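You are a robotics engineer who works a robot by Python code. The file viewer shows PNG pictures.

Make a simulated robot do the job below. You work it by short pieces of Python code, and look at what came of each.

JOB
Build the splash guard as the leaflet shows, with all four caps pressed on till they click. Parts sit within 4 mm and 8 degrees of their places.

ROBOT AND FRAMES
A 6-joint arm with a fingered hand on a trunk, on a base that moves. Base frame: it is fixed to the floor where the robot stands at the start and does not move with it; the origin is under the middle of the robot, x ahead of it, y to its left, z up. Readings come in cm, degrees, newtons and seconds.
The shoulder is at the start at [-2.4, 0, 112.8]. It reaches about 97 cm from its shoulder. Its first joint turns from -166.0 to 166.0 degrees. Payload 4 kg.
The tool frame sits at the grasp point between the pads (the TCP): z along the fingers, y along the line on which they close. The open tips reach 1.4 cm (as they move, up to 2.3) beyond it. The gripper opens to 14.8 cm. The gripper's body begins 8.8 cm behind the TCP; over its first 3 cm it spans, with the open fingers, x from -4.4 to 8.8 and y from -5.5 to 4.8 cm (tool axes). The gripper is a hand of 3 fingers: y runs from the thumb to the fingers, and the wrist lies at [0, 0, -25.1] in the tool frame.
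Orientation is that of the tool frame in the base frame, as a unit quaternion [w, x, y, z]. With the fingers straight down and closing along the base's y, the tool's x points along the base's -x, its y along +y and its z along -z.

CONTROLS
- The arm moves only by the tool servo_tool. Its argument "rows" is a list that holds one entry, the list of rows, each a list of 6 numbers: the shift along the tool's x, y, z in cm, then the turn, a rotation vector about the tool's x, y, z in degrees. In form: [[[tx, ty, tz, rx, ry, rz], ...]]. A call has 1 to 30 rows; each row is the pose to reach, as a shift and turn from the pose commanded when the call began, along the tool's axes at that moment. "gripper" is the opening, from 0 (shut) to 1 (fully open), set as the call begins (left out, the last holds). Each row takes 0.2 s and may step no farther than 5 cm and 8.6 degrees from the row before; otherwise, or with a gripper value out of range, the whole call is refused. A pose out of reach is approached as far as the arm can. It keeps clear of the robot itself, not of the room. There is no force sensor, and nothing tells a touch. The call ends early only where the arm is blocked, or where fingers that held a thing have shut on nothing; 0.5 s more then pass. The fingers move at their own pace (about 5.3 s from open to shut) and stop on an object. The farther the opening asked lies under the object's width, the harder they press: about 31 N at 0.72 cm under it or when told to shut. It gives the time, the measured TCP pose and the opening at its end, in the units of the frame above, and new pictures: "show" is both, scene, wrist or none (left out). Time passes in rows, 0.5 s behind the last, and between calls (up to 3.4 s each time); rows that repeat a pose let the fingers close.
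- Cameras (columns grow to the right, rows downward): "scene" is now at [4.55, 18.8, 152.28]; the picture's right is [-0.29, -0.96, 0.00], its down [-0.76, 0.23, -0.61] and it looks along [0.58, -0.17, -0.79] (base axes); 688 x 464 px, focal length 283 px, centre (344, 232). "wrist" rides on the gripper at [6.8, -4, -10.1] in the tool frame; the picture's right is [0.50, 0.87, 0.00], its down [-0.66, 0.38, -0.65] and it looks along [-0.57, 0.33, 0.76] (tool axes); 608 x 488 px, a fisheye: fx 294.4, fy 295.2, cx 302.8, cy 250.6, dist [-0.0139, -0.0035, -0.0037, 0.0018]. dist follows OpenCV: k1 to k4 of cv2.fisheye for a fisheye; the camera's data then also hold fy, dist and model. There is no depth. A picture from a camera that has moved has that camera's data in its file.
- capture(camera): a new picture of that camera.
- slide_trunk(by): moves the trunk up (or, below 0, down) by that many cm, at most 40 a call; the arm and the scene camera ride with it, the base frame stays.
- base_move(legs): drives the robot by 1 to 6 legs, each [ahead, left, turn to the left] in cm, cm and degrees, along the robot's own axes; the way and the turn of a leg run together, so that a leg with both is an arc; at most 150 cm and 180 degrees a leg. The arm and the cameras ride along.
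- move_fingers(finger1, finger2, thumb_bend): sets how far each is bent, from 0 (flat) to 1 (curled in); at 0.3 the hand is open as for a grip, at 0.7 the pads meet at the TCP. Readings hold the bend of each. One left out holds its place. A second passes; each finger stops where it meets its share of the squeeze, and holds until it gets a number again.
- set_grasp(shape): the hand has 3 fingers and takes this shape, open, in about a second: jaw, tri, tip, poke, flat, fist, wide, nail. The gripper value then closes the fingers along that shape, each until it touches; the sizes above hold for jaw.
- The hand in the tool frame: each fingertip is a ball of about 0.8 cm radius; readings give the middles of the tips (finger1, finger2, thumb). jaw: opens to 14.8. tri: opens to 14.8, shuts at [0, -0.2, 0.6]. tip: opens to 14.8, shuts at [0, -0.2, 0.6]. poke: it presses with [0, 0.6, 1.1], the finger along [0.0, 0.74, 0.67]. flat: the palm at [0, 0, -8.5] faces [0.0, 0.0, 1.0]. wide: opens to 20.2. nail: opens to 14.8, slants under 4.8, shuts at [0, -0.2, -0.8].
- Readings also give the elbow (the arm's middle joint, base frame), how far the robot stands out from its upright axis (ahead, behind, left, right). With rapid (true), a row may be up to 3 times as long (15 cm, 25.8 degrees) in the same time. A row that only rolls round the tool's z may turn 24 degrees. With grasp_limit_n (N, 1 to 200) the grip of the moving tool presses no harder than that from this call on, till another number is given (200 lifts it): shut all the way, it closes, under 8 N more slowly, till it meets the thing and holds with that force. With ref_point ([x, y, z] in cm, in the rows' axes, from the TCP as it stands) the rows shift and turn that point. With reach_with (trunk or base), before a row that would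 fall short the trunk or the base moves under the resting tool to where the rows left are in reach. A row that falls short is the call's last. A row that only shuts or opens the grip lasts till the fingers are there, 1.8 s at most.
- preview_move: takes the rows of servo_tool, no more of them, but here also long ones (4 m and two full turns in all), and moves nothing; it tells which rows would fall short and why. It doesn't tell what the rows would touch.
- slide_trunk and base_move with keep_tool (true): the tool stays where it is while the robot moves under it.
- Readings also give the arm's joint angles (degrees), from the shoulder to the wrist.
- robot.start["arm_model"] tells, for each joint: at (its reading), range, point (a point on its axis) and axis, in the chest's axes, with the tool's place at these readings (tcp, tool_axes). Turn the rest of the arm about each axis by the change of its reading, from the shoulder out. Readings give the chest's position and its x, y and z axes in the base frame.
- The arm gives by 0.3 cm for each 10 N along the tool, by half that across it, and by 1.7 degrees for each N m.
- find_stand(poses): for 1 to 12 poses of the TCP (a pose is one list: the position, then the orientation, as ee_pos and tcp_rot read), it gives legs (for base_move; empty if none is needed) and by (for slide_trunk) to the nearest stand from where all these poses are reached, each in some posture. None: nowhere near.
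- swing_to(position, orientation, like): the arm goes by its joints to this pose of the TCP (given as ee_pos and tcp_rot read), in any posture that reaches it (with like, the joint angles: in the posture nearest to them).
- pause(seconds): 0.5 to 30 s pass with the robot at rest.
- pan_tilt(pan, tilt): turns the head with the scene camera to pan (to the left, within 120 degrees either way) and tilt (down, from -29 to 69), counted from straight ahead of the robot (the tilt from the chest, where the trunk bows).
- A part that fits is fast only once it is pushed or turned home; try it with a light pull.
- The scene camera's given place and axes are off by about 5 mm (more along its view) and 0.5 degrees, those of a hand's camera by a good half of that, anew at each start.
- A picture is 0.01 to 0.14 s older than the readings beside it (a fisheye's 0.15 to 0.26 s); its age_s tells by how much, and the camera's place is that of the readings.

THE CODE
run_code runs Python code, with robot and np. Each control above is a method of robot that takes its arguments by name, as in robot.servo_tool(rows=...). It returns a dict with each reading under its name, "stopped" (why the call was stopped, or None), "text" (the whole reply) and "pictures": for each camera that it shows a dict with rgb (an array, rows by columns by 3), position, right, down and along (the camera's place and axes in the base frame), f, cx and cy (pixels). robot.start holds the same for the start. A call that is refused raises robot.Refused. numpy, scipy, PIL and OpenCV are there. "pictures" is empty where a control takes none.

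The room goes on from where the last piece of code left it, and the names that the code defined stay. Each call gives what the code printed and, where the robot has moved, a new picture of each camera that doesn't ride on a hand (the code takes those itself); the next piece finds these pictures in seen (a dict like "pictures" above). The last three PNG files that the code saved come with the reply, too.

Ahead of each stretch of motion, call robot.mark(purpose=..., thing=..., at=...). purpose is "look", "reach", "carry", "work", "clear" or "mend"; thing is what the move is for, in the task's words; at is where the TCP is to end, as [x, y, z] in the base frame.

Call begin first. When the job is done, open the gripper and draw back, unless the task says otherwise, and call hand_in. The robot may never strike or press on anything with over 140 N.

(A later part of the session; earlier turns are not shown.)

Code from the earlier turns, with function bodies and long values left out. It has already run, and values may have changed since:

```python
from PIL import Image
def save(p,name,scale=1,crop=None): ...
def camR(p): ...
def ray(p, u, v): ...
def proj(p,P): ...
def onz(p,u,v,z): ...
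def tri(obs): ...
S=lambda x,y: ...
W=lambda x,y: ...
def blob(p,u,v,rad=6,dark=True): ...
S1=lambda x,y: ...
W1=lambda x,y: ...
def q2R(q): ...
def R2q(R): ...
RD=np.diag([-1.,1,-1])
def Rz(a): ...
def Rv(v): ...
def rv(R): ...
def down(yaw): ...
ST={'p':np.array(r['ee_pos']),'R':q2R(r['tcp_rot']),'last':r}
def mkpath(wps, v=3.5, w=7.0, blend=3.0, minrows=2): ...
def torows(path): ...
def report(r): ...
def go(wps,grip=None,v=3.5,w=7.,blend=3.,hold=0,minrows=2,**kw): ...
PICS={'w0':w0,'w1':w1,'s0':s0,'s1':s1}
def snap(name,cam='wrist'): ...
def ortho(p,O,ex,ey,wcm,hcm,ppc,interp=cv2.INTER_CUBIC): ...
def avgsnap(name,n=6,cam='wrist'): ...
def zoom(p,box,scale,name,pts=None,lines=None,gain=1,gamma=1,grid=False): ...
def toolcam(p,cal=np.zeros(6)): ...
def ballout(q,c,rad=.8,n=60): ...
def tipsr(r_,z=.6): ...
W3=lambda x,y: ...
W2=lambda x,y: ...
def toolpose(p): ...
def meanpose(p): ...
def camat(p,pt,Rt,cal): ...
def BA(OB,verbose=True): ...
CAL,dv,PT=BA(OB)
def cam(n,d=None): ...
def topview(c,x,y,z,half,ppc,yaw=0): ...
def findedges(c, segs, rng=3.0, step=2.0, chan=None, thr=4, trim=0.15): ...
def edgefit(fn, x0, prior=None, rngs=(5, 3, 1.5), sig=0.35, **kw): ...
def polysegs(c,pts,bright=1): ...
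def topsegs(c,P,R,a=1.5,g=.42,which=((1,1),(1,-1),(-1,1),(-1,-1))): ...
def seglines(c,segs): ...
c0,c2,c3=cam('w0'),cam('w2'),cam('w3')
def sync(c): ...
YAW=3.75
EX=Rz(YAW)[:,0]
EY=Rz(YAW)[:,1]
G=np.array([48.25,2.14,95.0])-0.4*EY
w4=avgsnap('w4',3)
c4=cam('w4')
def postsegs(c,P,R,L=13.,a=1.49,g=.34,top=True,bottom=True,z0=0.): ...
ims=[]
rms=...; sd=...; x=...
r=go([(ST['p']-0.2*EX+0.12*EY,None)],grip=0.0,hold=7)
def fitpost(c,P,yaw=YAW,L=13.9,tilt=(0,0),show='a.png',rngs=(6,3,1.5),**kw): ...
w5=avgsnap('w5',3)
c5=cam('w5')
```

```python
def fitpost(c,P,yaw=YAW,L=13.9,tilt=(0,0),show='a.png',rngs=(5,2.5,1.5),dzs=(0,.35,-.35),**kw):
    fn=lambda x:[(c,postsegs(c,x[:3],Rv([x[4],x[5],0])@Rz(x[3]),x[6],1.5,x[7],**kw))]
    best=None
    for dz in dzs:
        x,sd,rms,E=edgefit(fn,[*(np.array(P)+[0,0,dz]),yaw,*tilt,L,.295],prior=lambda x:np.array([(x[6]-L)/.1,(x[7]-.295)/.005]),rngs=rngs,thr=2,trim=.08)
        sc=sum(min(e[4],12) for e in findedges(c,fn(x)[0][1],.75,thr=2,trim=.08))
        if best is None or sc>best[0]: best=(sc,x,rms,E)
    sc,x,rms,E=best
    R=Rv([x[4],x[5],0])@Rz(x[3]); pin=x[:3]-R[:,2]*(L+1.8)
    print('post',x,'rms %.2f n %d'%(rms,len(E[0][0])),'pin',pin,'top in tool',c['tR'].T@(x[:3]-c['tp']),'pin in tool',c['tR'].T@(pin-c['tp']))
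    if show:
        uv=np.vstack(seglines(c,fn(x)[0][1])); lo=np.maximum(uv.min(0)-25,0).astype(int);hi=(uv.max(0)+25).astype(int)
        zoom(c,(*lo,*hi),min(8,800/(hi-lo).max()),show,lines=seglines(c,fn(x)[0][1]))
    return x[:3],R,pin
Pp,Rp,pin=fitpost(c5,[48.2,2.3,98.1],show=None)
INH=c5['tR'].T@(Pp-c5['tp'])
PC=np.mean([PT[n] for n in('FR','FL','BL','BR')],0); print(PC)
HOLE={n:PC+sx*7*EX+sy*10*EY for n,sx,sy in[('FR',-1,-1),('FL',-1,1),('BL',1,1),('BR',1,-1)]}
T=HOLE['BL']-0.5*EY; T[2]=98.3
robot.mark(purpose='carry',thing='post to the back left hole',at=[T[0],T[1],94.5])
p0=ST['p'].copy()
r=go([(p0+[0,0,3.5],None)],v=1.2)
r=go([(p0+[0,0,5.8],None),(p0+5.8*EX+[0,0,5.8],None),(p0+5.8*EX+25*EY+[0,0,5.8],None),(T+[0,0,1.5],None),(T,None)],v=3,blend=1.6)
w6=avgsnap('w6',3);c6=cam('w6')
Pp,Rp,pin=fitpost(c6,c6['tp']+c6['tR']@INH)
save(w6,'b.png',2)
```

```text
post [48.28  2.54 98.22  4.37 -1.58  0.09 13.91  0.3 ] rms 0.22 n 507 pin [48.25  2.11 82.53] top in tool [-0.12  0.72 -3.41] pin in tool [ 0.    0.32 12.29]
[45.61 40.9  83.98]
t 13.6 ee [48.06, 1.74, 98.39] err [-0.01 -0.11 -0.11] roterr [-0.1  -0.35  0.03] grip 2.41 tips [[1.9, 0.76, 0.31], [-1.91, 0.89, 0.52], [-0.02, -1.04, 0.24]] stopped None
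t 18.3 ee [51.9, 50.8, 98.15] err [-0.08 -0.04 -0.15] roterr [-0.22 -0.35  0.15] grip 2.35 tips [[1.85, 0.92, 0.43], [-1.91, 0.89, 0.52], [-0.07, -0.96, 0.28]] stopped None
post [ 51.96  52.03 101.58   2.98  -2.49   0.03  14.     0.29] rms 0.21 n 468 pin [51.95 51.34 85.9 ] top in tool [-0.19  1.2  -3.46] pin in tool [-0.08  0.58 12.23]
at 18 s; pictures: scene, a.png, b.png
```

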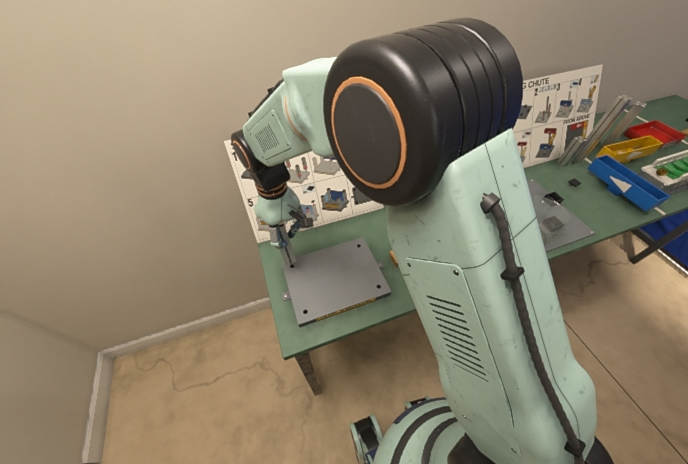

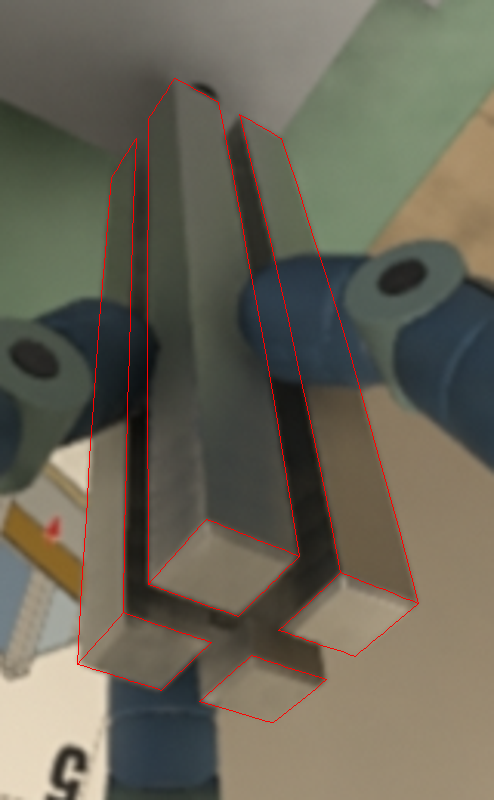

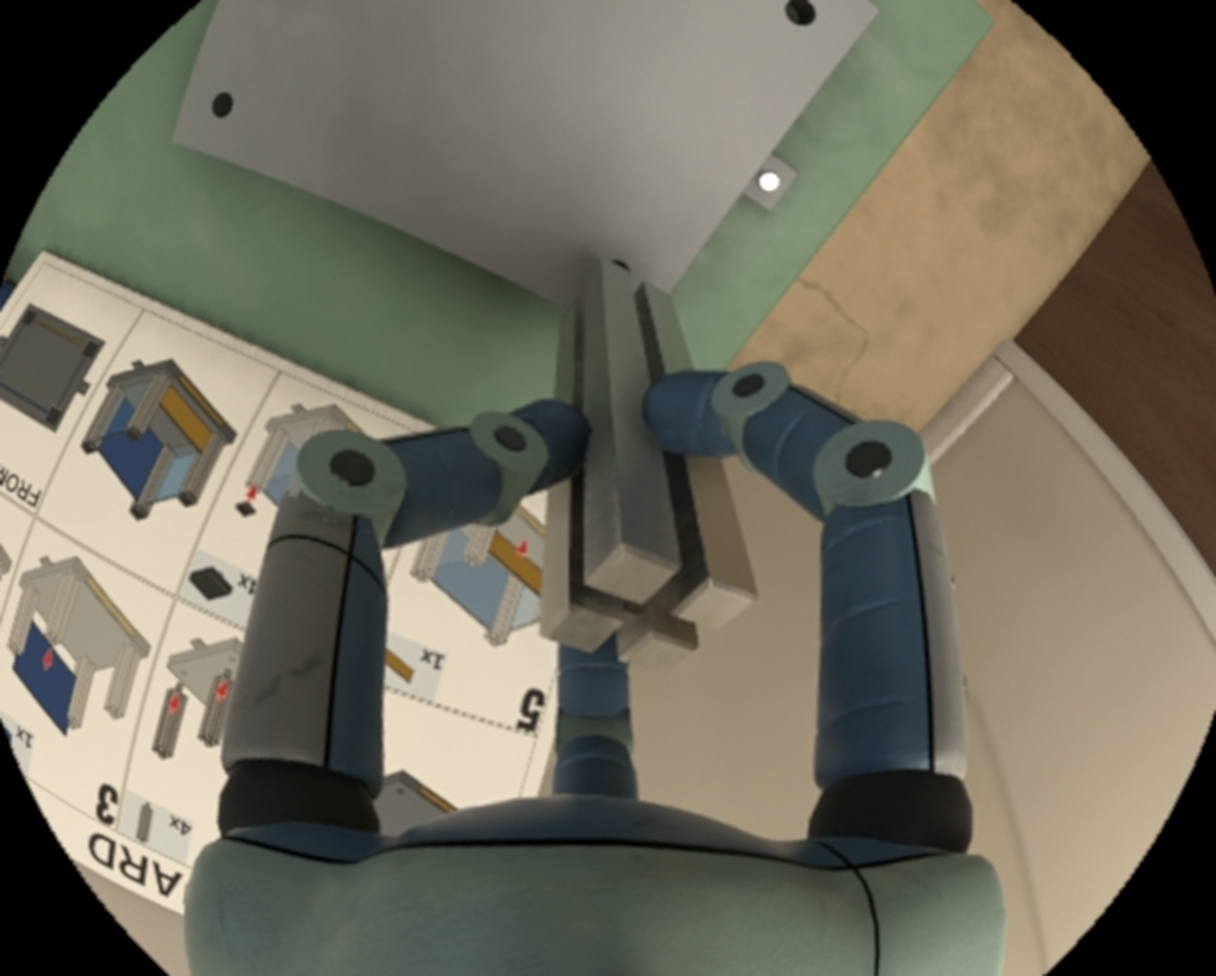

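```python
PZ=83.98
def platesegs(c,hx=9.5,hy=12.5,C=None,yaw=YAW):
    C=PC if C is None else C; R=Rz(yaw)
    return polysegs(c,[C+R@[sx*hx,sy*hy,0] for sx,sy in[(1,1),(1,-1),(-1,-1),(-1,1)]])
def holesegs(c,names,rad=.6):
    S_=[]
    for n in names: S_+=polysegs(c,[HOLE[n]+rad*np.array([np.cos(t),np.sin(t),0]) for t in np.arange(12)*np.pi/6],-1)
    return S_
BLUECH=[.3,0,.7]
c1=cam('w1')
x,sd,rms,E=edgefit(lambda x:[(c,platesegs(c,x[0],x[1],PC+[x[2],x[3],0],x[4])+holesegs(c,HOLE,x[5]),BLUECH) for c in(c0,c1,c2)],[9.5,12.5,0,0,YAW,.6],rngs=(2,1.5),trim=.05);print(x,rms)
PLM=x
def regplate(n,holes=(),show=None,rngs=(4,2,1.5),extra=None):
    def fn(x):
        c=cam(n,x); return [(c,platesegs(c,PLM[0],PLM[1],PC+[PLM[2],PLM[3],0],PLM[4])+holesegs(c,holes,PLM[5]),BLUECH)]+([(c,extra(c))] if extra else [])
    x,sd,rms,E=edgefit(fn,np.zeros(6),prior=lambda x:x/[.03,.03,.03,.025,.025,.025],rngs=rngs,trim=.04,step=3)
    print('reg',x,'rms %.2f n %d'%(rms,len(E[0][0]))); dv[n]=x; c=cam(n)
    if show: zoom(c,(0,0,608,400),2,show,lines=sum([seglines(c,m[1]) for m in fn(x)],[])+seglines(c,holesegs(c,HOLE,PLM[5])))
    return c
c6=regplate('w6',['BR','FL'],'b.png')
Pp,Rp,pin=fitpost(c6,Pp+dv['w6'][:3],tilt=(-2.5,0),L=14,dzs=(0,),show=None)
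print(pin-HOLE['BL'])
s6=avgsnap('s6',4,'scene'); zoom(s6,(260,215,320,285),12,'a.png')
```

```text
[ 9.54 12.53  0.   -0.01  3.75  0.57] 0.17372372686034698
reg [ 0.14 -0.    0.05 -0.   -0.03  0.01] rms 0.24 n 194
post [ 52.1   52.03 101.64   2.98  -2.48  -0.01  14.03   0.29] rms 0.21 n 468 pin [52.1  51.34 85.85] top in tool [-0.19  1.2  -3.46] pin in tool [-0.08  0.58 12.33]
[0.16 0.   1.87]
at 18 s; pictures: b.png, a.png
```

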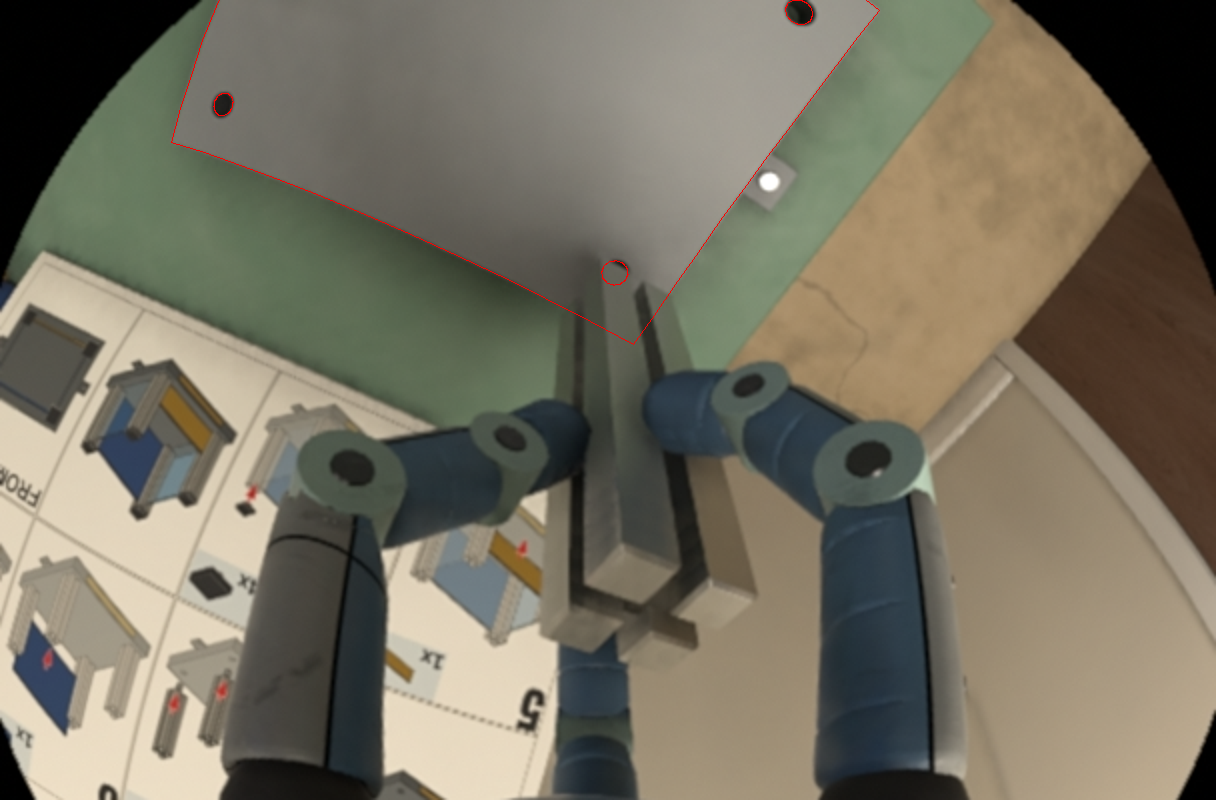

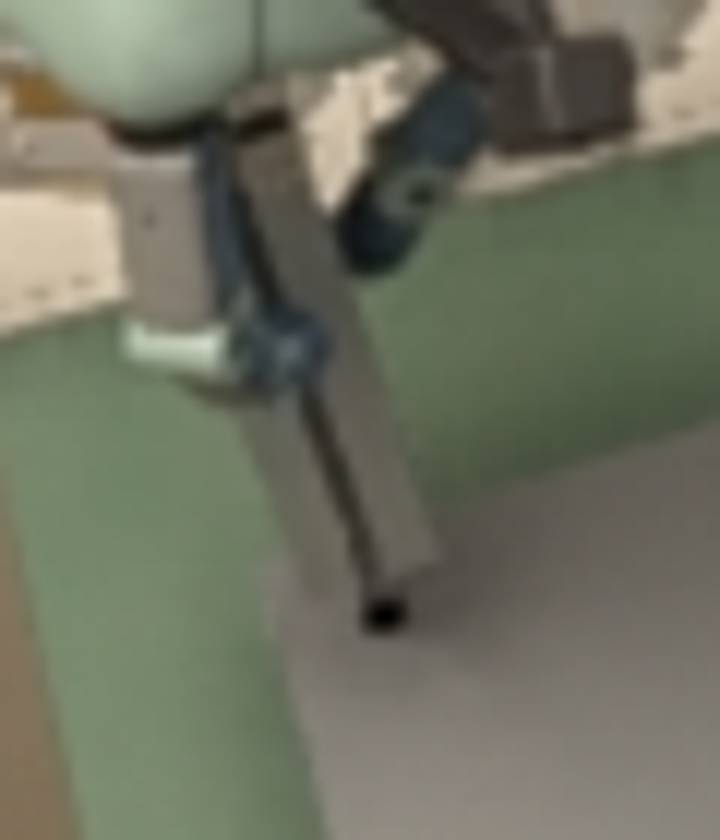

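```python
def objgoal(c,Pc,Rc,Pd,Rd):
    D=Rd@Rc.T; return ST['p']+(np.array(Pd)+D@(c['tp']-Pc)-c['tp']),D@ST['R']
def inhand(c,P,R): return c['tR'].T@(P-c['tp']),c['tR'].T@R
def postnow(n,IH,holes,show='a.png',dzs=(0,),**kw):
    avgsnap(n,3); c=regplate(n,holes); P=c['tp']+c['tR']@IH[0]; R=c['tR']@IH[1]
    yaw=np.degrees(np.arctan2(R[1,0],R[0,0])); tilt=(-np.degrees(R[1,2]),np.degrees(R[0,2]))
    P,R,pin=fitpost(c,P,yaw,14,tilt,show,dzs=dzs,**kw); return c,P,R,pin
IH=inhand(c6,Pp,Rp)
r=go([objgoal(c6,pin,Rp,HOLE['BL']+[0,0,.45],Rz(YAW))],v=.6,w=1)
c7,Pp,Rp,pin=postnow('w7',IH,['BR','FL']); print(pin-HOLE['BL'])
```

```text
t 19.6 ee [51.76, 50.23, 96.55] err [-0.08 -0.07 -0.29] roterr [-0.07 -0.07  0.18] grip 2.28 tips [[1.85, 0.92, 0.43], [-1.91, 0.89, 0.52], [-0.02, -1.08, 0.34]] stopped None
reg [ 0.11  0.09 -0.05  0.04 -0.02  0.02] rms 0.26 n 195
post [ 51.98  51.36 100.09   3.91   0.31   0.3   14.01   0.29] rms 0.22 n 481 pin [51.9  51.44 84.29] top in tool [-0.2   1.17 -3.45] pin in tool [-0.07  0.61 12.34]
[-0.04  0.1   0.3 ]
at 20 s; pictures: scene, a.png
```

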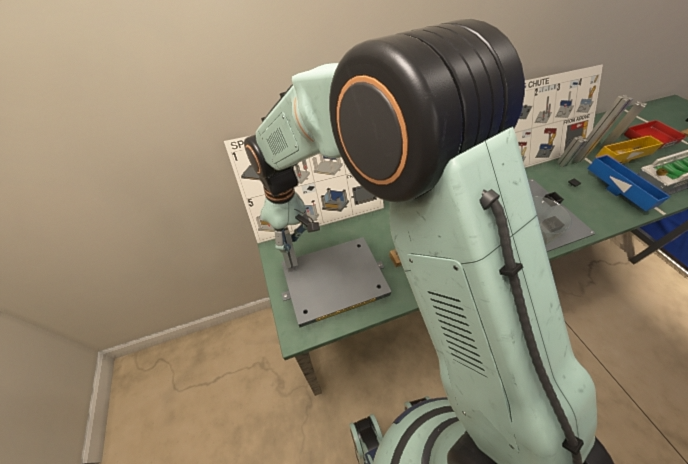

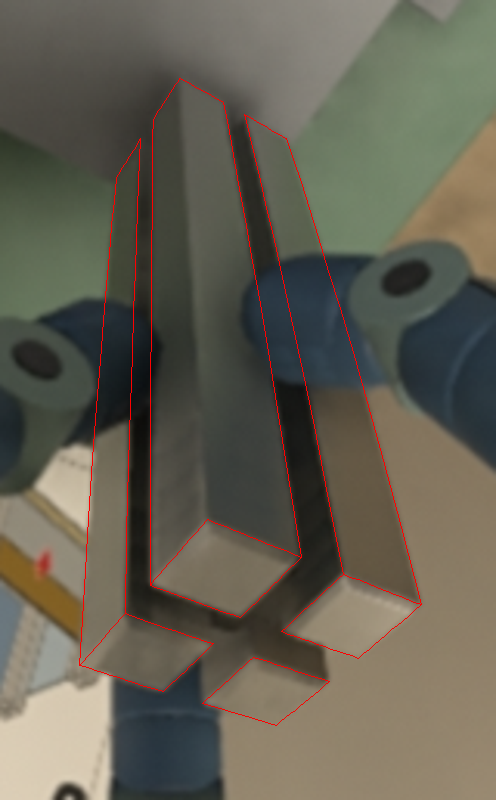

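```python
IH=inhand(c7,Pp,Rp)
a=ST['p']+[.03,-.08,0]
r=go([(a+[0,0,-.1],None),(a+[0,0,-1.3],None)],v=.4,blend=.05)
c8,Pp,Rp,pin=postnow('w8',IH,['BR','FL'],dzs=(0,.4,.8)); print(pin-HOLE['BL'])
```

```text
t 21.0 ee [51.84, 50.22, 95.43] err [-0.03 -0.   -0.11] roterr [-0.07 -0.07  0.18] grip 2.31 tips [[1.85, 0.92, 0.43], [-1.82, 0.9, 0.44], [-0.02, -1.08, 0.34]] stopped None
reg [ 0.1  -0.03 -0.04  0.   -0.02  0.04] rms 0.25 n 196
post [51.96 51.16 98.88  3.93  0.82 -0.08 14.    0.29] rms 0.22 n 483 pin [51.98 51.39 83.08] top in tool [-0.15  1.13 -3.47] pin in tool [-0.13  0.69 12.32]
[ 0.03  0.05 -0.9 ]
at 21 s; pictures: scene, a.png
```

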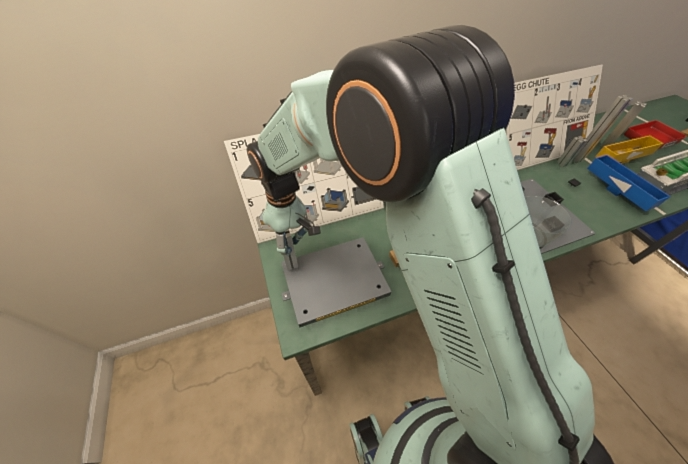

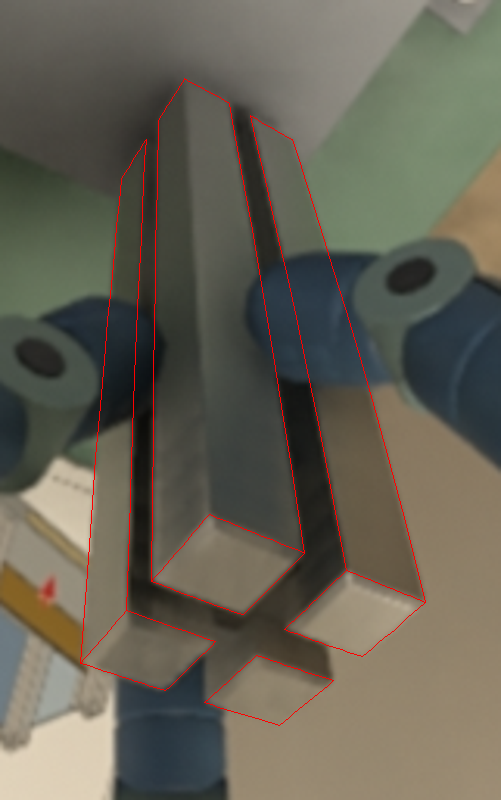

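```python
IH=inhand(c8,Pp,Rp)
a=ST['p']+[0,.13,0]
robot.mark(purpose='work',thing='press the post home in the back left hole',at=(a+[0,0,-1.7]).tolist())
r=go([(a+[0,0,-.3],None),(a+[0,0,-1.7],None)],v=.4,blend=.05)
c9,Pp,Rp,pin=postnow('w9',IH,['BR','FL'],dzs=(0,.4,.8)); print(pin-HOLE['BL'])
```

```text
t 22.6 ee [51.76, 50.42, 94.31] err [-0.11  0.07  0.47] roterr [ 0.28 -0.28  0.18] grip 2.53 tips [[1.98, 0.8, 0.41], [-1.87, 0.83, 0.51], [-0.01, -1.09, 0.23]] stopped None
reg [ 0.06 -0.08  0.02 -0.01 -0.02  0.02] rms 0.25 n 193
post [51.93 51.38 98.    3.97  0.1  -0.19 14.04  0.29] rms 0.21 n 479 pin [51.98 51.41 82.2 ] top in tool [-0.17  1.18 -3.59] pin in tool [-0.1   0.49 12.2 ]
[ 0.04  0.07 -1.79]
at 23 s; pictures: scene, a.png
```

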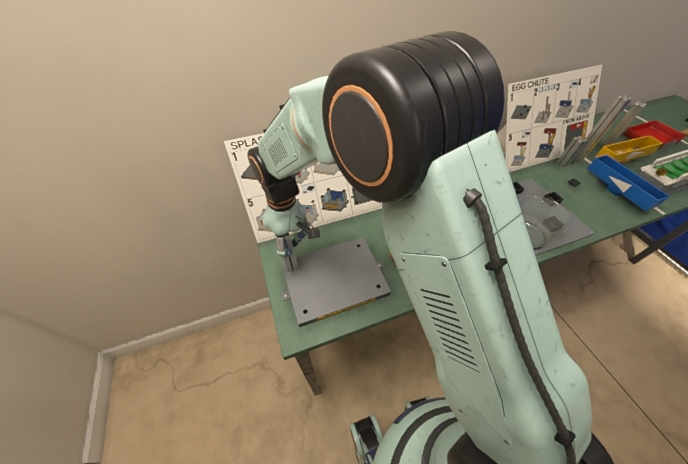

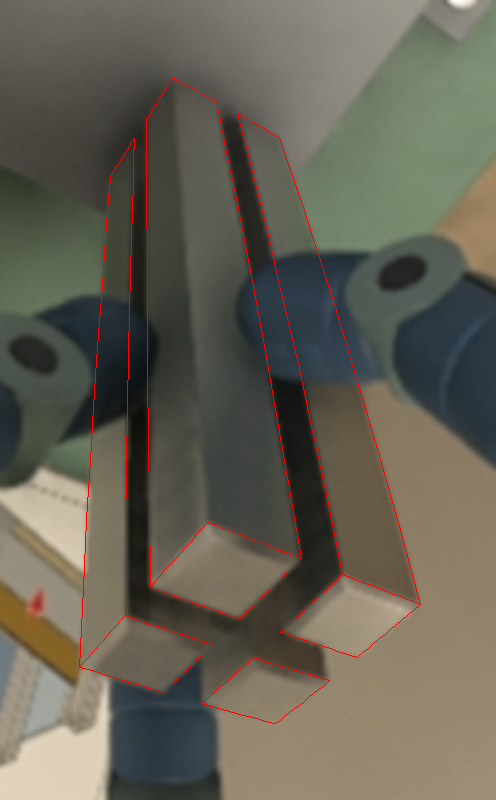

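```python
IH=inhand(c9,Pp,Rp)
r=go([(ST['p']+[0,0,1.15],None)],v=.5)
c10,Pp,Rp,pin=postnow('w10',IH,['BR','FL'],dzs=(0,-.3),show=None); print(pin-HOLE['BL'])
```

```text
t 23.7 ee [51.77, 50.44, 94.66] err [-0.1   0.09 -0.33] roterr [ 0.16 -0.17  0.18] grip 2.55 tips [[1.87, 0.64, 0.35], [-1.89, 0.7, 0.36], [0.05, -1.11, 0.18]] stopped None
reg [ 0.17 -0.05 -0.21  0.02 -0.04  0.05] rms 0.34 n 194
post [52.02 51.32 98.15  4.59  0.22  0.19 14.05  0.29] rms 0.21 n 471 pin [51.97 51.37 82.35] top in tool [-0.18  1.08 -3.56] pin in tool [-0.06  0.43 12.23]
[ 0.02  0.04 -1.64]
at 24 s; pictures: scene
```

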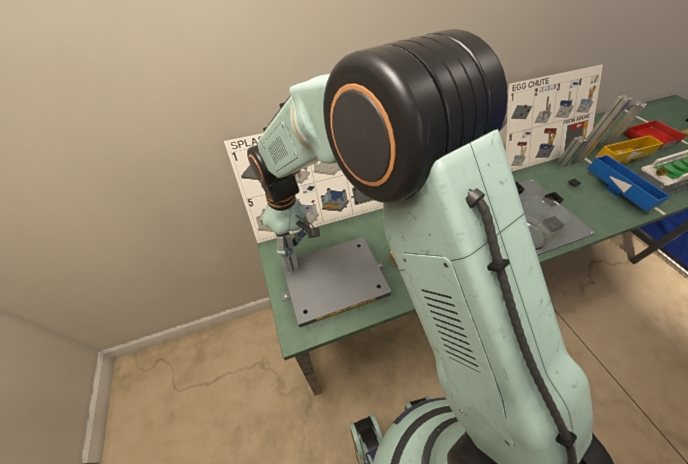

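```python
def regplate(n,holes=(),show=None,rngs=(4,2,1.5),extra=None,sp=.12,sr=.05):
    def fn(x):
        c=cam(n,x); return [(c,platesegs(c,PLM[0],PLM[1],PC+[PLM[2],PLM[3],0],PLM[4])+holesegs(c,holes,PLM[5]),BLUECH)]+([(c,extra(c))] if extra else [])
    x,sd,rms,E=edgefit(fn,np.zeros(6),prior=lambda x:x/[sp,sp,sp,sr,sr,sr],rngs=rngs,trim=.04,step=3)
    dv[n]=x; c=cam(n); print('reg',x,'rms %.2f n %d'%(rms,len(E[0][0])),'tcp',c['tp'])
    if show: zoom(c,(0,0,608,400),2,show,lines=sum([seglines(c,m[1]) for m in fn(x)],[])+seglines(c,holesegs(c,HOLE,PLM[5])))
    return c
for n in('w7','w8','w9','w10'):
    c=regplate(n,['BR','FL']); print(toolpose(PICS[n])[0],toolpose(PICS[n])[2]); fitpost(c,c['tp']+c['tR']@IH[0],L=14,dzs=(0,),show='a.png')
```

```text
reg [ 0.12  0.1  -0.06  0.04 -0.02  0.02] rms 0.23 n 195 tcp [51.89 50.32 96.58]
[51.78 50.21 96.73] [51.76 50.23 96.55]
post [ 51.99  51.36 100.08   3.91   0.31   0.3   14.01   0.29] rms 0.22 n 481 pin [51.9  51.45 84.28] top in tool [-0.2   1.17 -3.45] pin in tool [-0.07  0.61 12.34]
reg [ 0.1  -0.03 -0.04  0.02 -0.02  0.05] rms 0.23 n 196 tcp [51.9  50.17 95.36]
[51.76 50.19 95.38] [51.84 50.22 95.43]
post [51.96 51.16 98.88  3.94  0.84 -0.08 14.    0.29] rms 0.22 n 483 pin [51.98 51.39 83.08] top in tool [-0.15  1.13 -3.47] pin in tool [-0.13  0.69 12.32]
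reg [ 0.06 -0.09  0.02  0.01 -0.02  0.03] rms 0.23 n 193 tcp [51.87 50.35 94.36]
[51.88 50.45 94.37] [51.76 50.42 94.31]
post [51.93 51.37 98.    3.98  0.12 -0.19 14.04  0.29] rms 0.21 n 480 pin [51.98 51.41 82.2 ] top in tool [-0.17  1.18 -3.59] pin in tool [-0.1   0.49 12.2 ]
reg [ 0.18 -0.05 -0.23  0.02 -0.03  0.06] rms 0.25 n 194 tcp [51.94 50.39 94.51]
[51.75 50.44 94.83] [51.77 50.44 94.66]
post [52.03 51.32 98.12  4.59  0.22  0.2  14.04  0.29] rms 0.21 n 470 pin [51.98 51.38 82.32] top in tool [-0.18  1.08 -3.56] pin in tool [-0.06  0.43 12.23]
at 24 s; pictures: a.png
```

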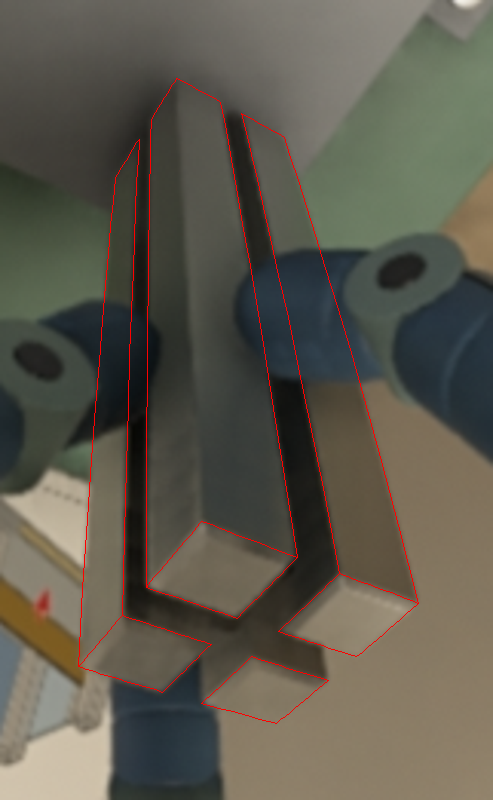

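```python
r=go([(ST['p']+[0,0,-1.65],Rz(-.4)@ST['R'])],v=.5)
c11,Pp,Rp,pin=postnow('w11',IH,['BR','FL'],dzs=(0,.3,.6),show=None); print(pin-HOLE['BL'],ST['p'])
```

```text
t 25.1 ee [51.78, 50.33, 94.26] err [-0.09 -0.02  0.92] roterr [ 0.17 -0.51  0.12] grip 2.65 tips [[1.87, 0.64, 0.35], [-1.87, 0.81, 0.42], [0.03, -1.03, 0.18]] stopped None
reg [ 0.14  0.05 -0.06 -0.05 -0.06  0.34] rms 0.31 n 189 tcp [51.92 50.42 94.16]
post [51.97 51.4  97.94  4.5  -0.07 -0.32 14.04  0.29] rms 0.21 n 483 pin [52.05 51.38 82.14] top in tool [-0.17  1.13 -3.73] pin in tool [-0.04  0.41 12.05]
[ 0.11  0.04 -1.85] [51.87 50.35 93.34]
at 25 s; pictures: scene
```

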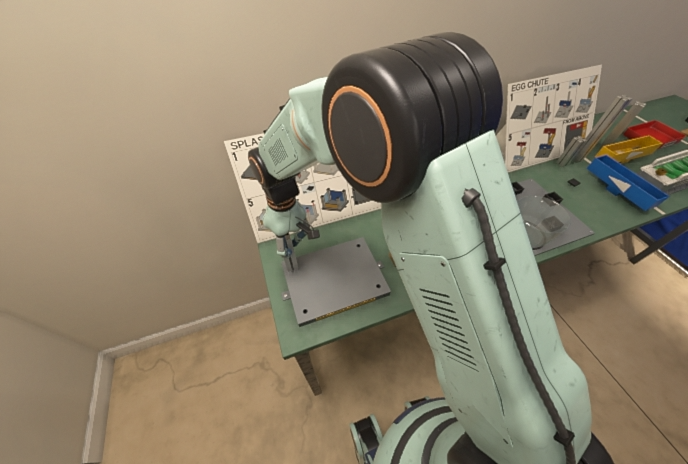

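```python
IH=inhand(c11,Pp,Rp)
r=go([(ST['p']+[0,0,1.75],None)],v=.6)
c12,Pp,Rp,pin=postnow('w12',IH,['BR','FL'],dzs=(0,-.3),show=None); print(pin-HOLE['BL'],ST['p'])
```

```text
t 26.5 ee [51.75, 50.41, 94.89] err [-0.12  0.06 -0.2 ] roterr [-0.06 -0.4   0.  ] grip 2.58 tips [[1.87, 0.64, 0.35], [-1.97, 0.72, 0.44], [-0.09, -1.15, 0.2]] stopped None
reg [ 0.09 -0.05 -0.13  0.03 -0.02  0.07] rms 0.24 n 192 tcp [51.87 50.41 94.76]
post [51.94 51.35 98.42  4.06  0.07 -0.1  13.99  0.29] rms 0.22 n 486 pin [51.97 51.37 82.62] top in tool [-0.17  1.09 -3.62] pin in tool [-0.07  0.45 12.16]
[ 0.03  0.03 -1.36] [51.87 50.35 95.09]
at 26 s; pictures: scene
```

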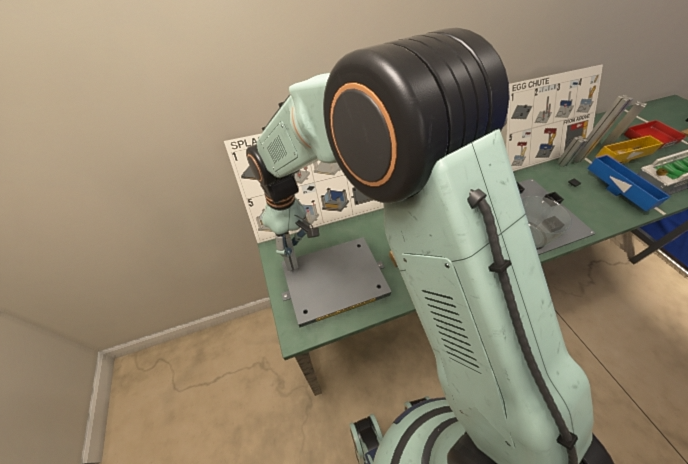

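```python
IH=inhand(c12,Pp,Rp)
a=ST['p'].copy()
r=go([(a+[0,0,2.0],Rz(-.2)@ST['R'])],v=1)
r=go([(a+[0,0,-1.45],None)],v=.5)
c13,Pp,Rp,pin=postnow('w13',IH,['BR','FL'],dzs=(0,.3),show=None); print(pin-HOLE['BL'],ST['p'])
```

```text
t 27.5 ee [51.88, 50.39, 96.78] err [ 0.01  0.04 -0.31] roterr [-0.18 -0.29  0.21] grip 2.53 tips [[1.87, 0.64, 0.35], [-1.97, 0.72, 0.44], [-0.09, -1.15, 0.2]] stopped None
t 29.2 ee [51.69, 50.37, 93.97] err [-0.18  0.02  0.33] roterr [-0.18 -0.29  0.21] grip 0.43 tips [[0.74, -0.36, -0.07], [-0.63, -0.62, -0.12], [-0.06, 1.03, -0.77]] stopped stopped in row 8: the held thing left the tool; the commanded pose is now the measured one
time_s: 29.2
ee_pos: [51.69, 50.37, 93.97]
tcp_rot: [0.003, -0.036, 0.999, 0.02]
grip_width: 0.43
shape: jaw
bend: [0.73, 0.74, 0.81]
fingertips: [[0.74, -0.36, -0.07], [-0.63, -0.62, -0.12], [-0.06, 1.03, -0.77]]
joint angles: [-20.8, 30.6, 0.0, 96.4, -0.8, 45.1, -73.0]
elbow: [26.12, 38.68, 140.3]
joints allow a turn about the tool's z of: [240.0, -100.0]
trunk travel left (down, up): [-27.8, 3.9]
robot x, y, heading: [3.79, 30.91, -0.2]
stands out: [53.4, 27.6, 35.1, 26.0]
chest position: [-1.36, 30.88, 113.13]
chest axes: [[0.9916, 0.0, -0.1292], [0.0, 1.0, 0.0001], [0.1292, -0.0001, 0.9916]]
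head pan, tilt: [-16.7, 52.6]
stopped in row 8: the held thing left the tool; the commanded pose is now the measured one
reg [ 0.17 -0.02 -0.11  0.06 -0.03  0.04] rms 0.22 n 222 tcp [51.89 50.36 93.89]
post [51.52 50.99 98.28  5.48  1.2  -1.7  14.    0.29] rms 0.47 n 115 pin [51.99 51.32 82.49] top in tool [ 0.29  0.83 -4.36] pin in tool [-0.09  0.48 11.43]
[ 0.04 -0.02 -1.49] [51.87 50.35 93.64]
at 30 s; pictures: scene
```

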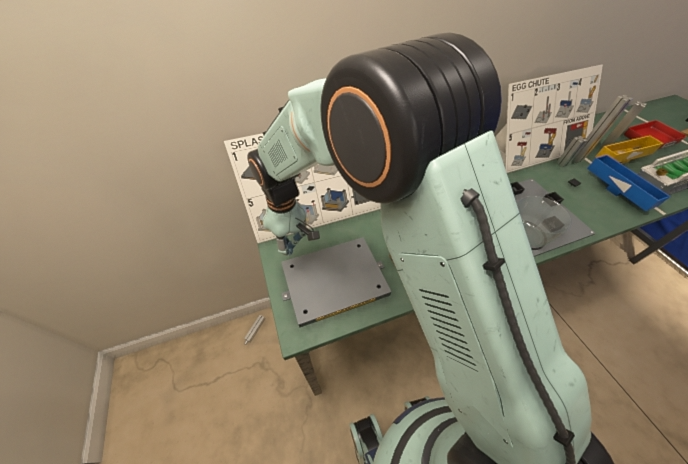

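```python
ST['p']=np.array(r['ee_pos'])+[.08,0,.1]; ST['R']=q2R(r['tcp_rot'])
s13=avgsnap('s13',4,'scene'); zoom(s13,(200,280,340,410),7,'a.png'); save(PICS['w13'],'b.png',2)
A=onz(s13,261,317,1.5);B=onz(s13,247,341,1.5);print(A,B,np.linalg.norm(A-B))
for n,uv in[('leg',(318,392)),('wall1',(268,304)),('corner',(112,357)),('lw',(103,460))]: print(n,onz(s13,*uv,0))
M=(A+B)/2
for yaw in(0,60,-60,120):
    f=robot.find_stand(poses=[[M[0],M[1],2.2,*R2q(down(yaw))],[M[0],M[1],15,*R2q(down(yaw))]]); print(yaw,f['text'])
```

```text
[76.06 76.69  1.5 ] [65.3  85.13  1.5 ] 13.672987174504893
leg [32.34 55.38  0.  ]
wall1 [83.2  72.28  0.  ]
corner [ 77.48 151.66   0.  ]
lw [ 33.84 147.57   0.  ]
0 legs: None
by: None
60 legs: None
by: None
-60 legs: None
by: None
120 legs: None
by: None
at 30 s; pictures: scene, a.png, b.png
```

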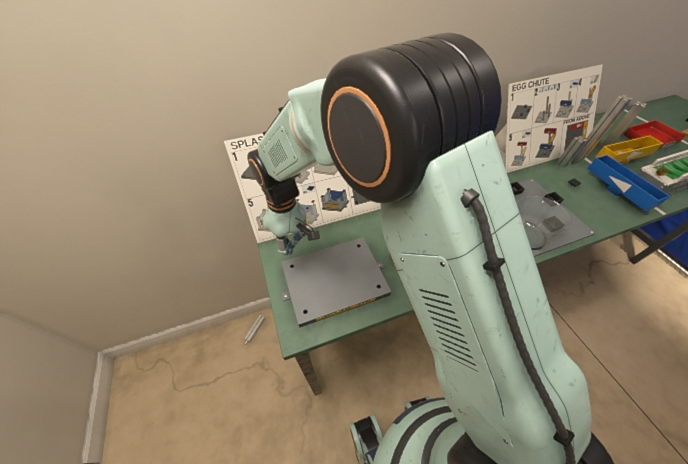

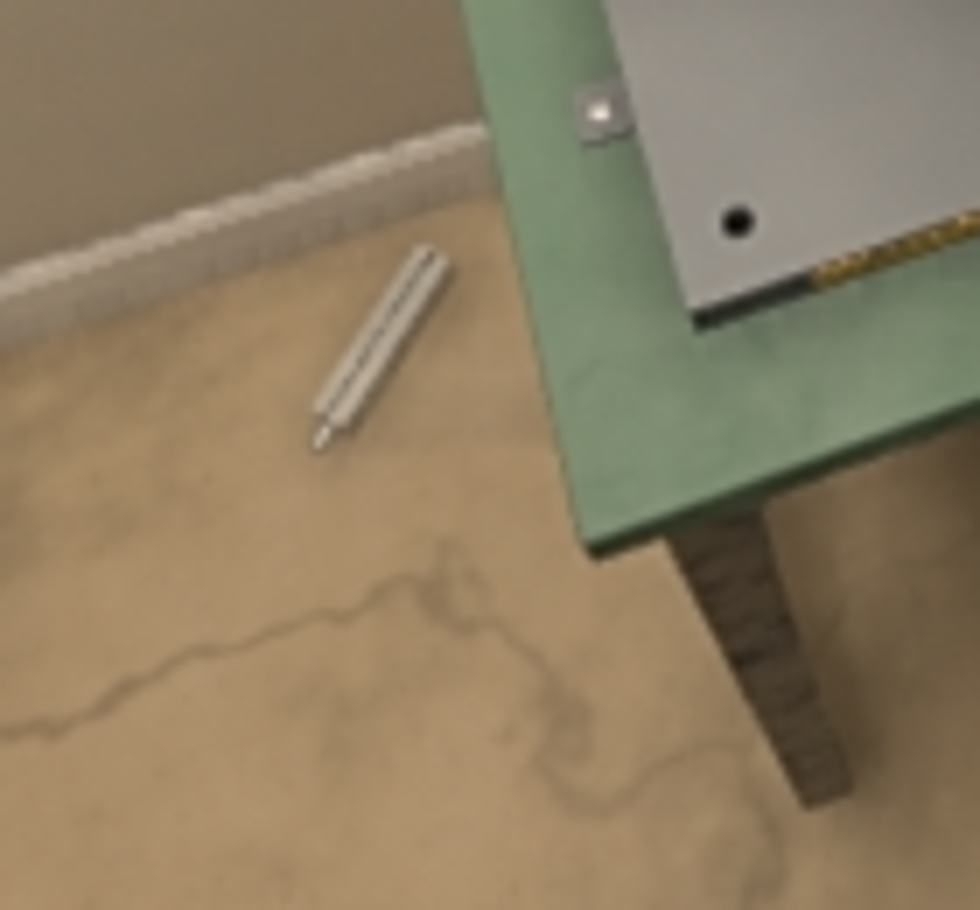

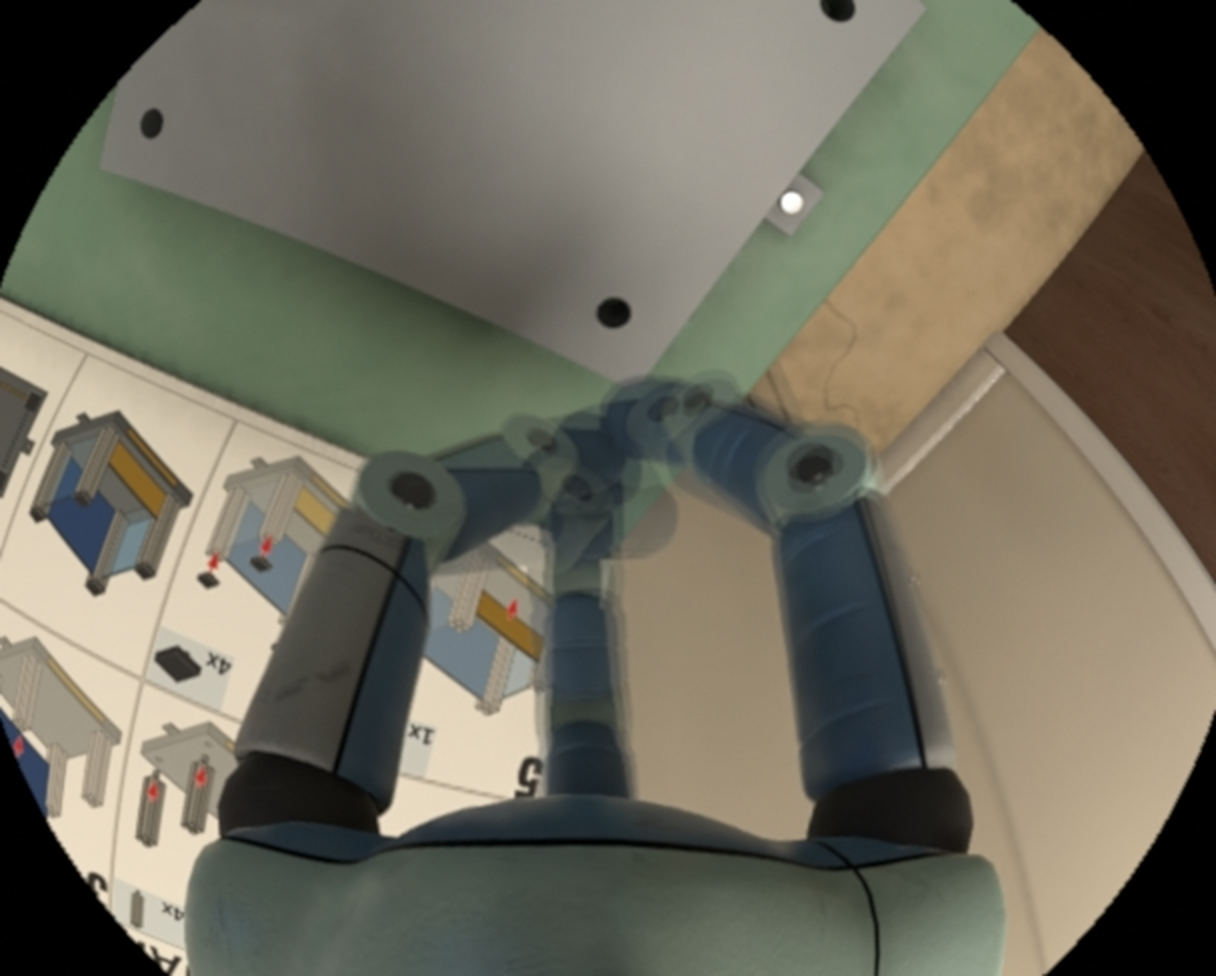

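```python
def fs(P,R):
    f=robot.find_stand(poses=[[*map(float,P),*map(float,R2q(R))]]); return f['legs'],f['by']
for P in([M[0],M[1]],[10,70],[-30,50]):
    for z in(50,30,20,12,6,2):
        print(P,z,[fs([*P,z],Rz(np.degrees(np.arctan2(P[1]-31,P[0]-4)))@Rv([0,-t,0])@RD) for t in(0,25)])
```

```text
[np.float64(70.67608180735334), np.float64(80.91180159235256)] 50 [([[15.0, 52.5, 0.0]], -20.0), ([[7.5, 45.0, 0.0]], -20.0)]
[np.float64(70.67608180735334), np.float64(80.91180159235256)] 30 [([[30.0, 60.0, 0.0]], -20.0), ([[22.5, 60.0, 0.0]], -20.0)]
[np.float64(70.67608180735334), np.float64(80.91180159235256)] 20 [([[37.5, 67.5, 0.0]], -20.0), ([[30.0, 60.0, 0.0]], -20.0)]
[np.float64(70.67608180735334), np.float64(80.91180159235256)] 12 [([[37.5, 67.5, 0.0]], -20.0), ([[30.0, 60.0, 0.0]], -20.0)]
[np.float64(70.67608180735334), np.float64(80.91180159235256)] 6 [(None, None), (None, None)]
[np.float64(70.67608180735334), np.float64(80.91180159235256)] 2 [(None, None), (None, None)]
[10, 70] 50 [([], 0.0), ([], 0.0)]
[10, 70] 30 [([], -20.0), ([], -10.0)]
[10, 70] 20 [([[0.0, 7.5, 0.0]], -20.0), ([], -20.0)]
[10, 70] 12 [([[0.0, 15.0, 0.0], [0.0, 0.0, -15.0]], -20.0), ([[0.0, 7.5, 0.0]], -20.0)]
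[10, 70] 6 [(None, None), (None, None)]
[10, 70] 2 [(None, None), (None, None)]
[-30, 50] 50 [([], 0.0), ([], 0.0)]
[-30, 50] 30 [([], -20.0), ([], -10.0)]
[-30, 50] 20 [([[0.0, 7.5, 0.0]], -20.0), ([[-15.0, -7.5, 0.0]], -20.0)]
[-30, 50] 12 [([[-30.0, 0.0, 0.0]], -20.0), ([[-30.0, -7.5, 0.0]], -20.0)]
[-30, 50] 6 [(None, None), (None, None)]
[-30, 50] 2 [(None, None), (None, None)]
at 30 s; pictures: scene
```

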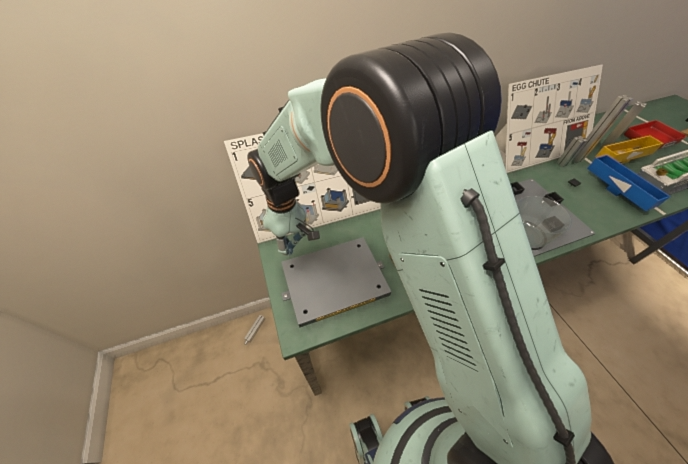

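```python
for t in(0,15,30):
  for az in(-30,):
    lo,hi=4,12;best=None
    for i in range(5):
        z=(lo+hi)/2; a=fs([M[0],M[1],z],Rz(az)@Rv([0,-t,0])@RD)
        if a[0] is None: lo=z
        else: hi=z;best=a
    print(t,az,hi,best)
AM=robot.start['arm_model']
def fk(q):
    R=np.eye(3);t=np.zeros(3);pts=[]
    for i in range(7):
        p=np.array(AM['point'][i]);a=np.array(AM['axis'][i]); pts.append(R@p+t)
        if np.linalg.norm(a)>0:
            Ri=Rv(a/np.linalg.norm(a)*(q[i]-AM['at'][i])); t=t+R@(p-Ri@p); R=R@Ri
    return R@np.array(AM['tcp'])+t,R@np.array(AM['tool_axes']).T,np.array(pts)
CR=np.array(r['chest axes']).T;CP=np.array(r['chest position'])
p,R,pts=fk(r['joint angles']);print(CP+CR@p,CR@R,CP+pts@CR.T)
for q3 in(2,12,25,40):
    p,R,pts=fk([0,118,0,q3,0,40,0]); print(q3,(CP+pts@CR.T-[3.79,30.9,27.8])[[1,3,5]],CP+CR@p-[3.79,30.9,27.8],(CR@R)[:,2])
```

```text
0 -30 8.0 ([[45.0, 75.0, 0.0], [0.0, 0.0, 15.0]], -20.0)
15 -30 6.5 ([[37.5, 67.5, 0.0], [0.0, 0.0, -15.0]], -20.0)
30 -30 8.5 ([[30.0, 60.0, 0.0]], -20.0)
[51.72 50.41 93.81] [[-1.   -0.07  0.  ]
 [-0.07  1.    0.04]
 [-0.01  0.04 -1.  ]] [[ -0.55  30.88  96.13]
 [  1.61  30.88 112.74]
 [  8.17  32.91 121.64]
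 [ 26.23  38.8  140.09]
 [ 36.07  42.76 135.15]
 [ 51.64  49.42 118.86]
 [ 51.66  49.69 111.87]]
2 [[-2.18 -0.02 84.94]
 [26.14 -0.02 60.14]
 [55.89 -0.02 42.16]] [61.35 -0.02 17.69] [ 0.22  0.   -0.98]
12 [[-2.18 -0.02 84.94]
 [26.14 -0.02 60.14]
 [52.32 -0.02 37.27]] [53.44 -0.02 12.22] [ 0.04  0.   -1.  ]
25 [[-2.18 -0.02 84.94]
 [26.14 -0.02 60.14]
 [46.5  -0.02 31.96]] [41.96 -0.02  7.31] [-0.18  0.   -0.98]
40 [[-2.18 -0.02 84.94]
 [26.14 -0.02 60.14]
 [38.51 -0.02 27.65]] [27.75 -0.02  5.01] [-0.43  0.   -0.9 ]
at 30 s; pictures: scene
```

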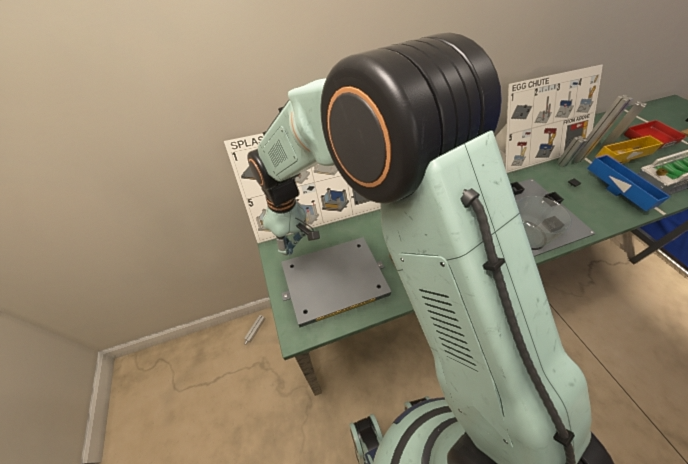

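```python
robot.mark(purpose='mend',thing='fetch the fallen post from the floor',at=[72.6,79.4,2.2])
r=go([([47,44,99],None),([40,32,99],down(0))],grip=.6)
def resync(r):
    ST['p']=np.array(r['ee_pos']);ST['R']=q2R(r['tcp_rot']);ST['last']=r
r=robot.base_move(legs=[[0,62,0],[16,14,-25]]); resync(r); print(r['text'])
```

```text
t 32.1 ee [40.12, 32.11, 98.96] err [ 0.12  0.11 -0.04] roterr [ 0.34 -0.34  0.34] grip 8.87 tips [[4.51, 2.57, 0.6], [-4.62, 2.7, 0.54], [0.03, -5.19, 0.54]] stopped None
time_s: 39.9
ee_pos: [55.97, 88.79, 99.01]
tcp_rot: [-0.001, 0.219, 0.976, 0.001]
grip_width: 8.87
shape: jaw
bend: [0.46, 0.46, 0.46]
fingertips: [[4.51, 2.57, 0.6], [-4.62, 2.7, 0.54], [0.03, -5.19, 0.54]]
joint angles: [-1.9, 7.6, 0.0, 125.0, -0.3, 40.3, -88.1]
elbow: [32.91, 98.48, 148.28]
trunk travel left (down, up): [-27.8, 3.9]
robot x, y, heading: [22.81, 102.86, -25.6]
stands out: [43.4, 27.6, 35.2, 26.0]
chest position: [18.03, 105.43, 113.14]
chest axes: [[0.8951, -0.4266, -0.1296], [0.4301, 0.9028, -0.0003], [0.1171, -0.0555, 0.9916]]
head pan, tilt: [-16.7, 52.6]
at 40 s; pictures: scene
```

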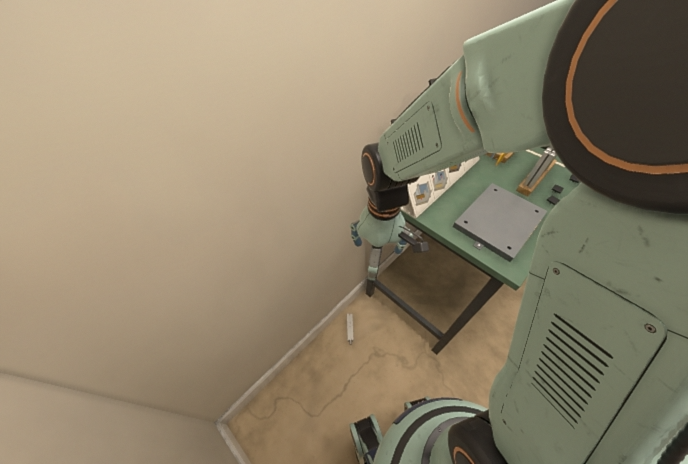

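```python
s14=snap('s14','scene')
r=robot.slide_trunk(by=-27.7); resync(r); print(r['text'])
s15=avgsnap('s15',3,'scene'); w15=avgsnap('w15',3); save(w15,'b.png',2)
u,v=proj(s15,M)[0].astype(int); zoom(s15,(u-40,v-40,u+40,v+40),10,'a.png'); print(u-40,v-40)
for z in(2,4): print(z,fs([72.6,79.4,z],down(-38)))
```

```text
time_s: 43.7
ee_pos: [55.83, 88.69, 71.29]
tcp_rot: [-0.003, 0.219, 0.976, 0.001]
grip_width: 8.87
shape: jaw
bend: [0.46, 0.46, 0.46]
fingertips: [[4.51, 2.57, 0.6], [-4.62, 2.7, 0.54], [0.03, -5.19, 0.54]]
joint angles: [-2.1, -0.4, 0.0, 126.9, -0.7, 39.9, -87.6]
elbow: [33.08, 98.44, 120.37]
trunk travel left (down, up): [-0.1, 31.6]
robot x, y, heading: [22.84, 102.87, -25.6]
stands out: [43.4, 30.7, 35.1, 26.0]
chest position: [19.21, 104.67, 85.82]
chest axes: [[0.8757, -0.4175, -0.2424], [0.4304, 0.9027, 0.0], [0.2188, -0.1044, 0.9702]]
head pan, tilt: [-16.7, 52.6]
315 277
2 (None, None)
4 (None, None)
at 44 s; pictures: scene, b.png, a.png
```

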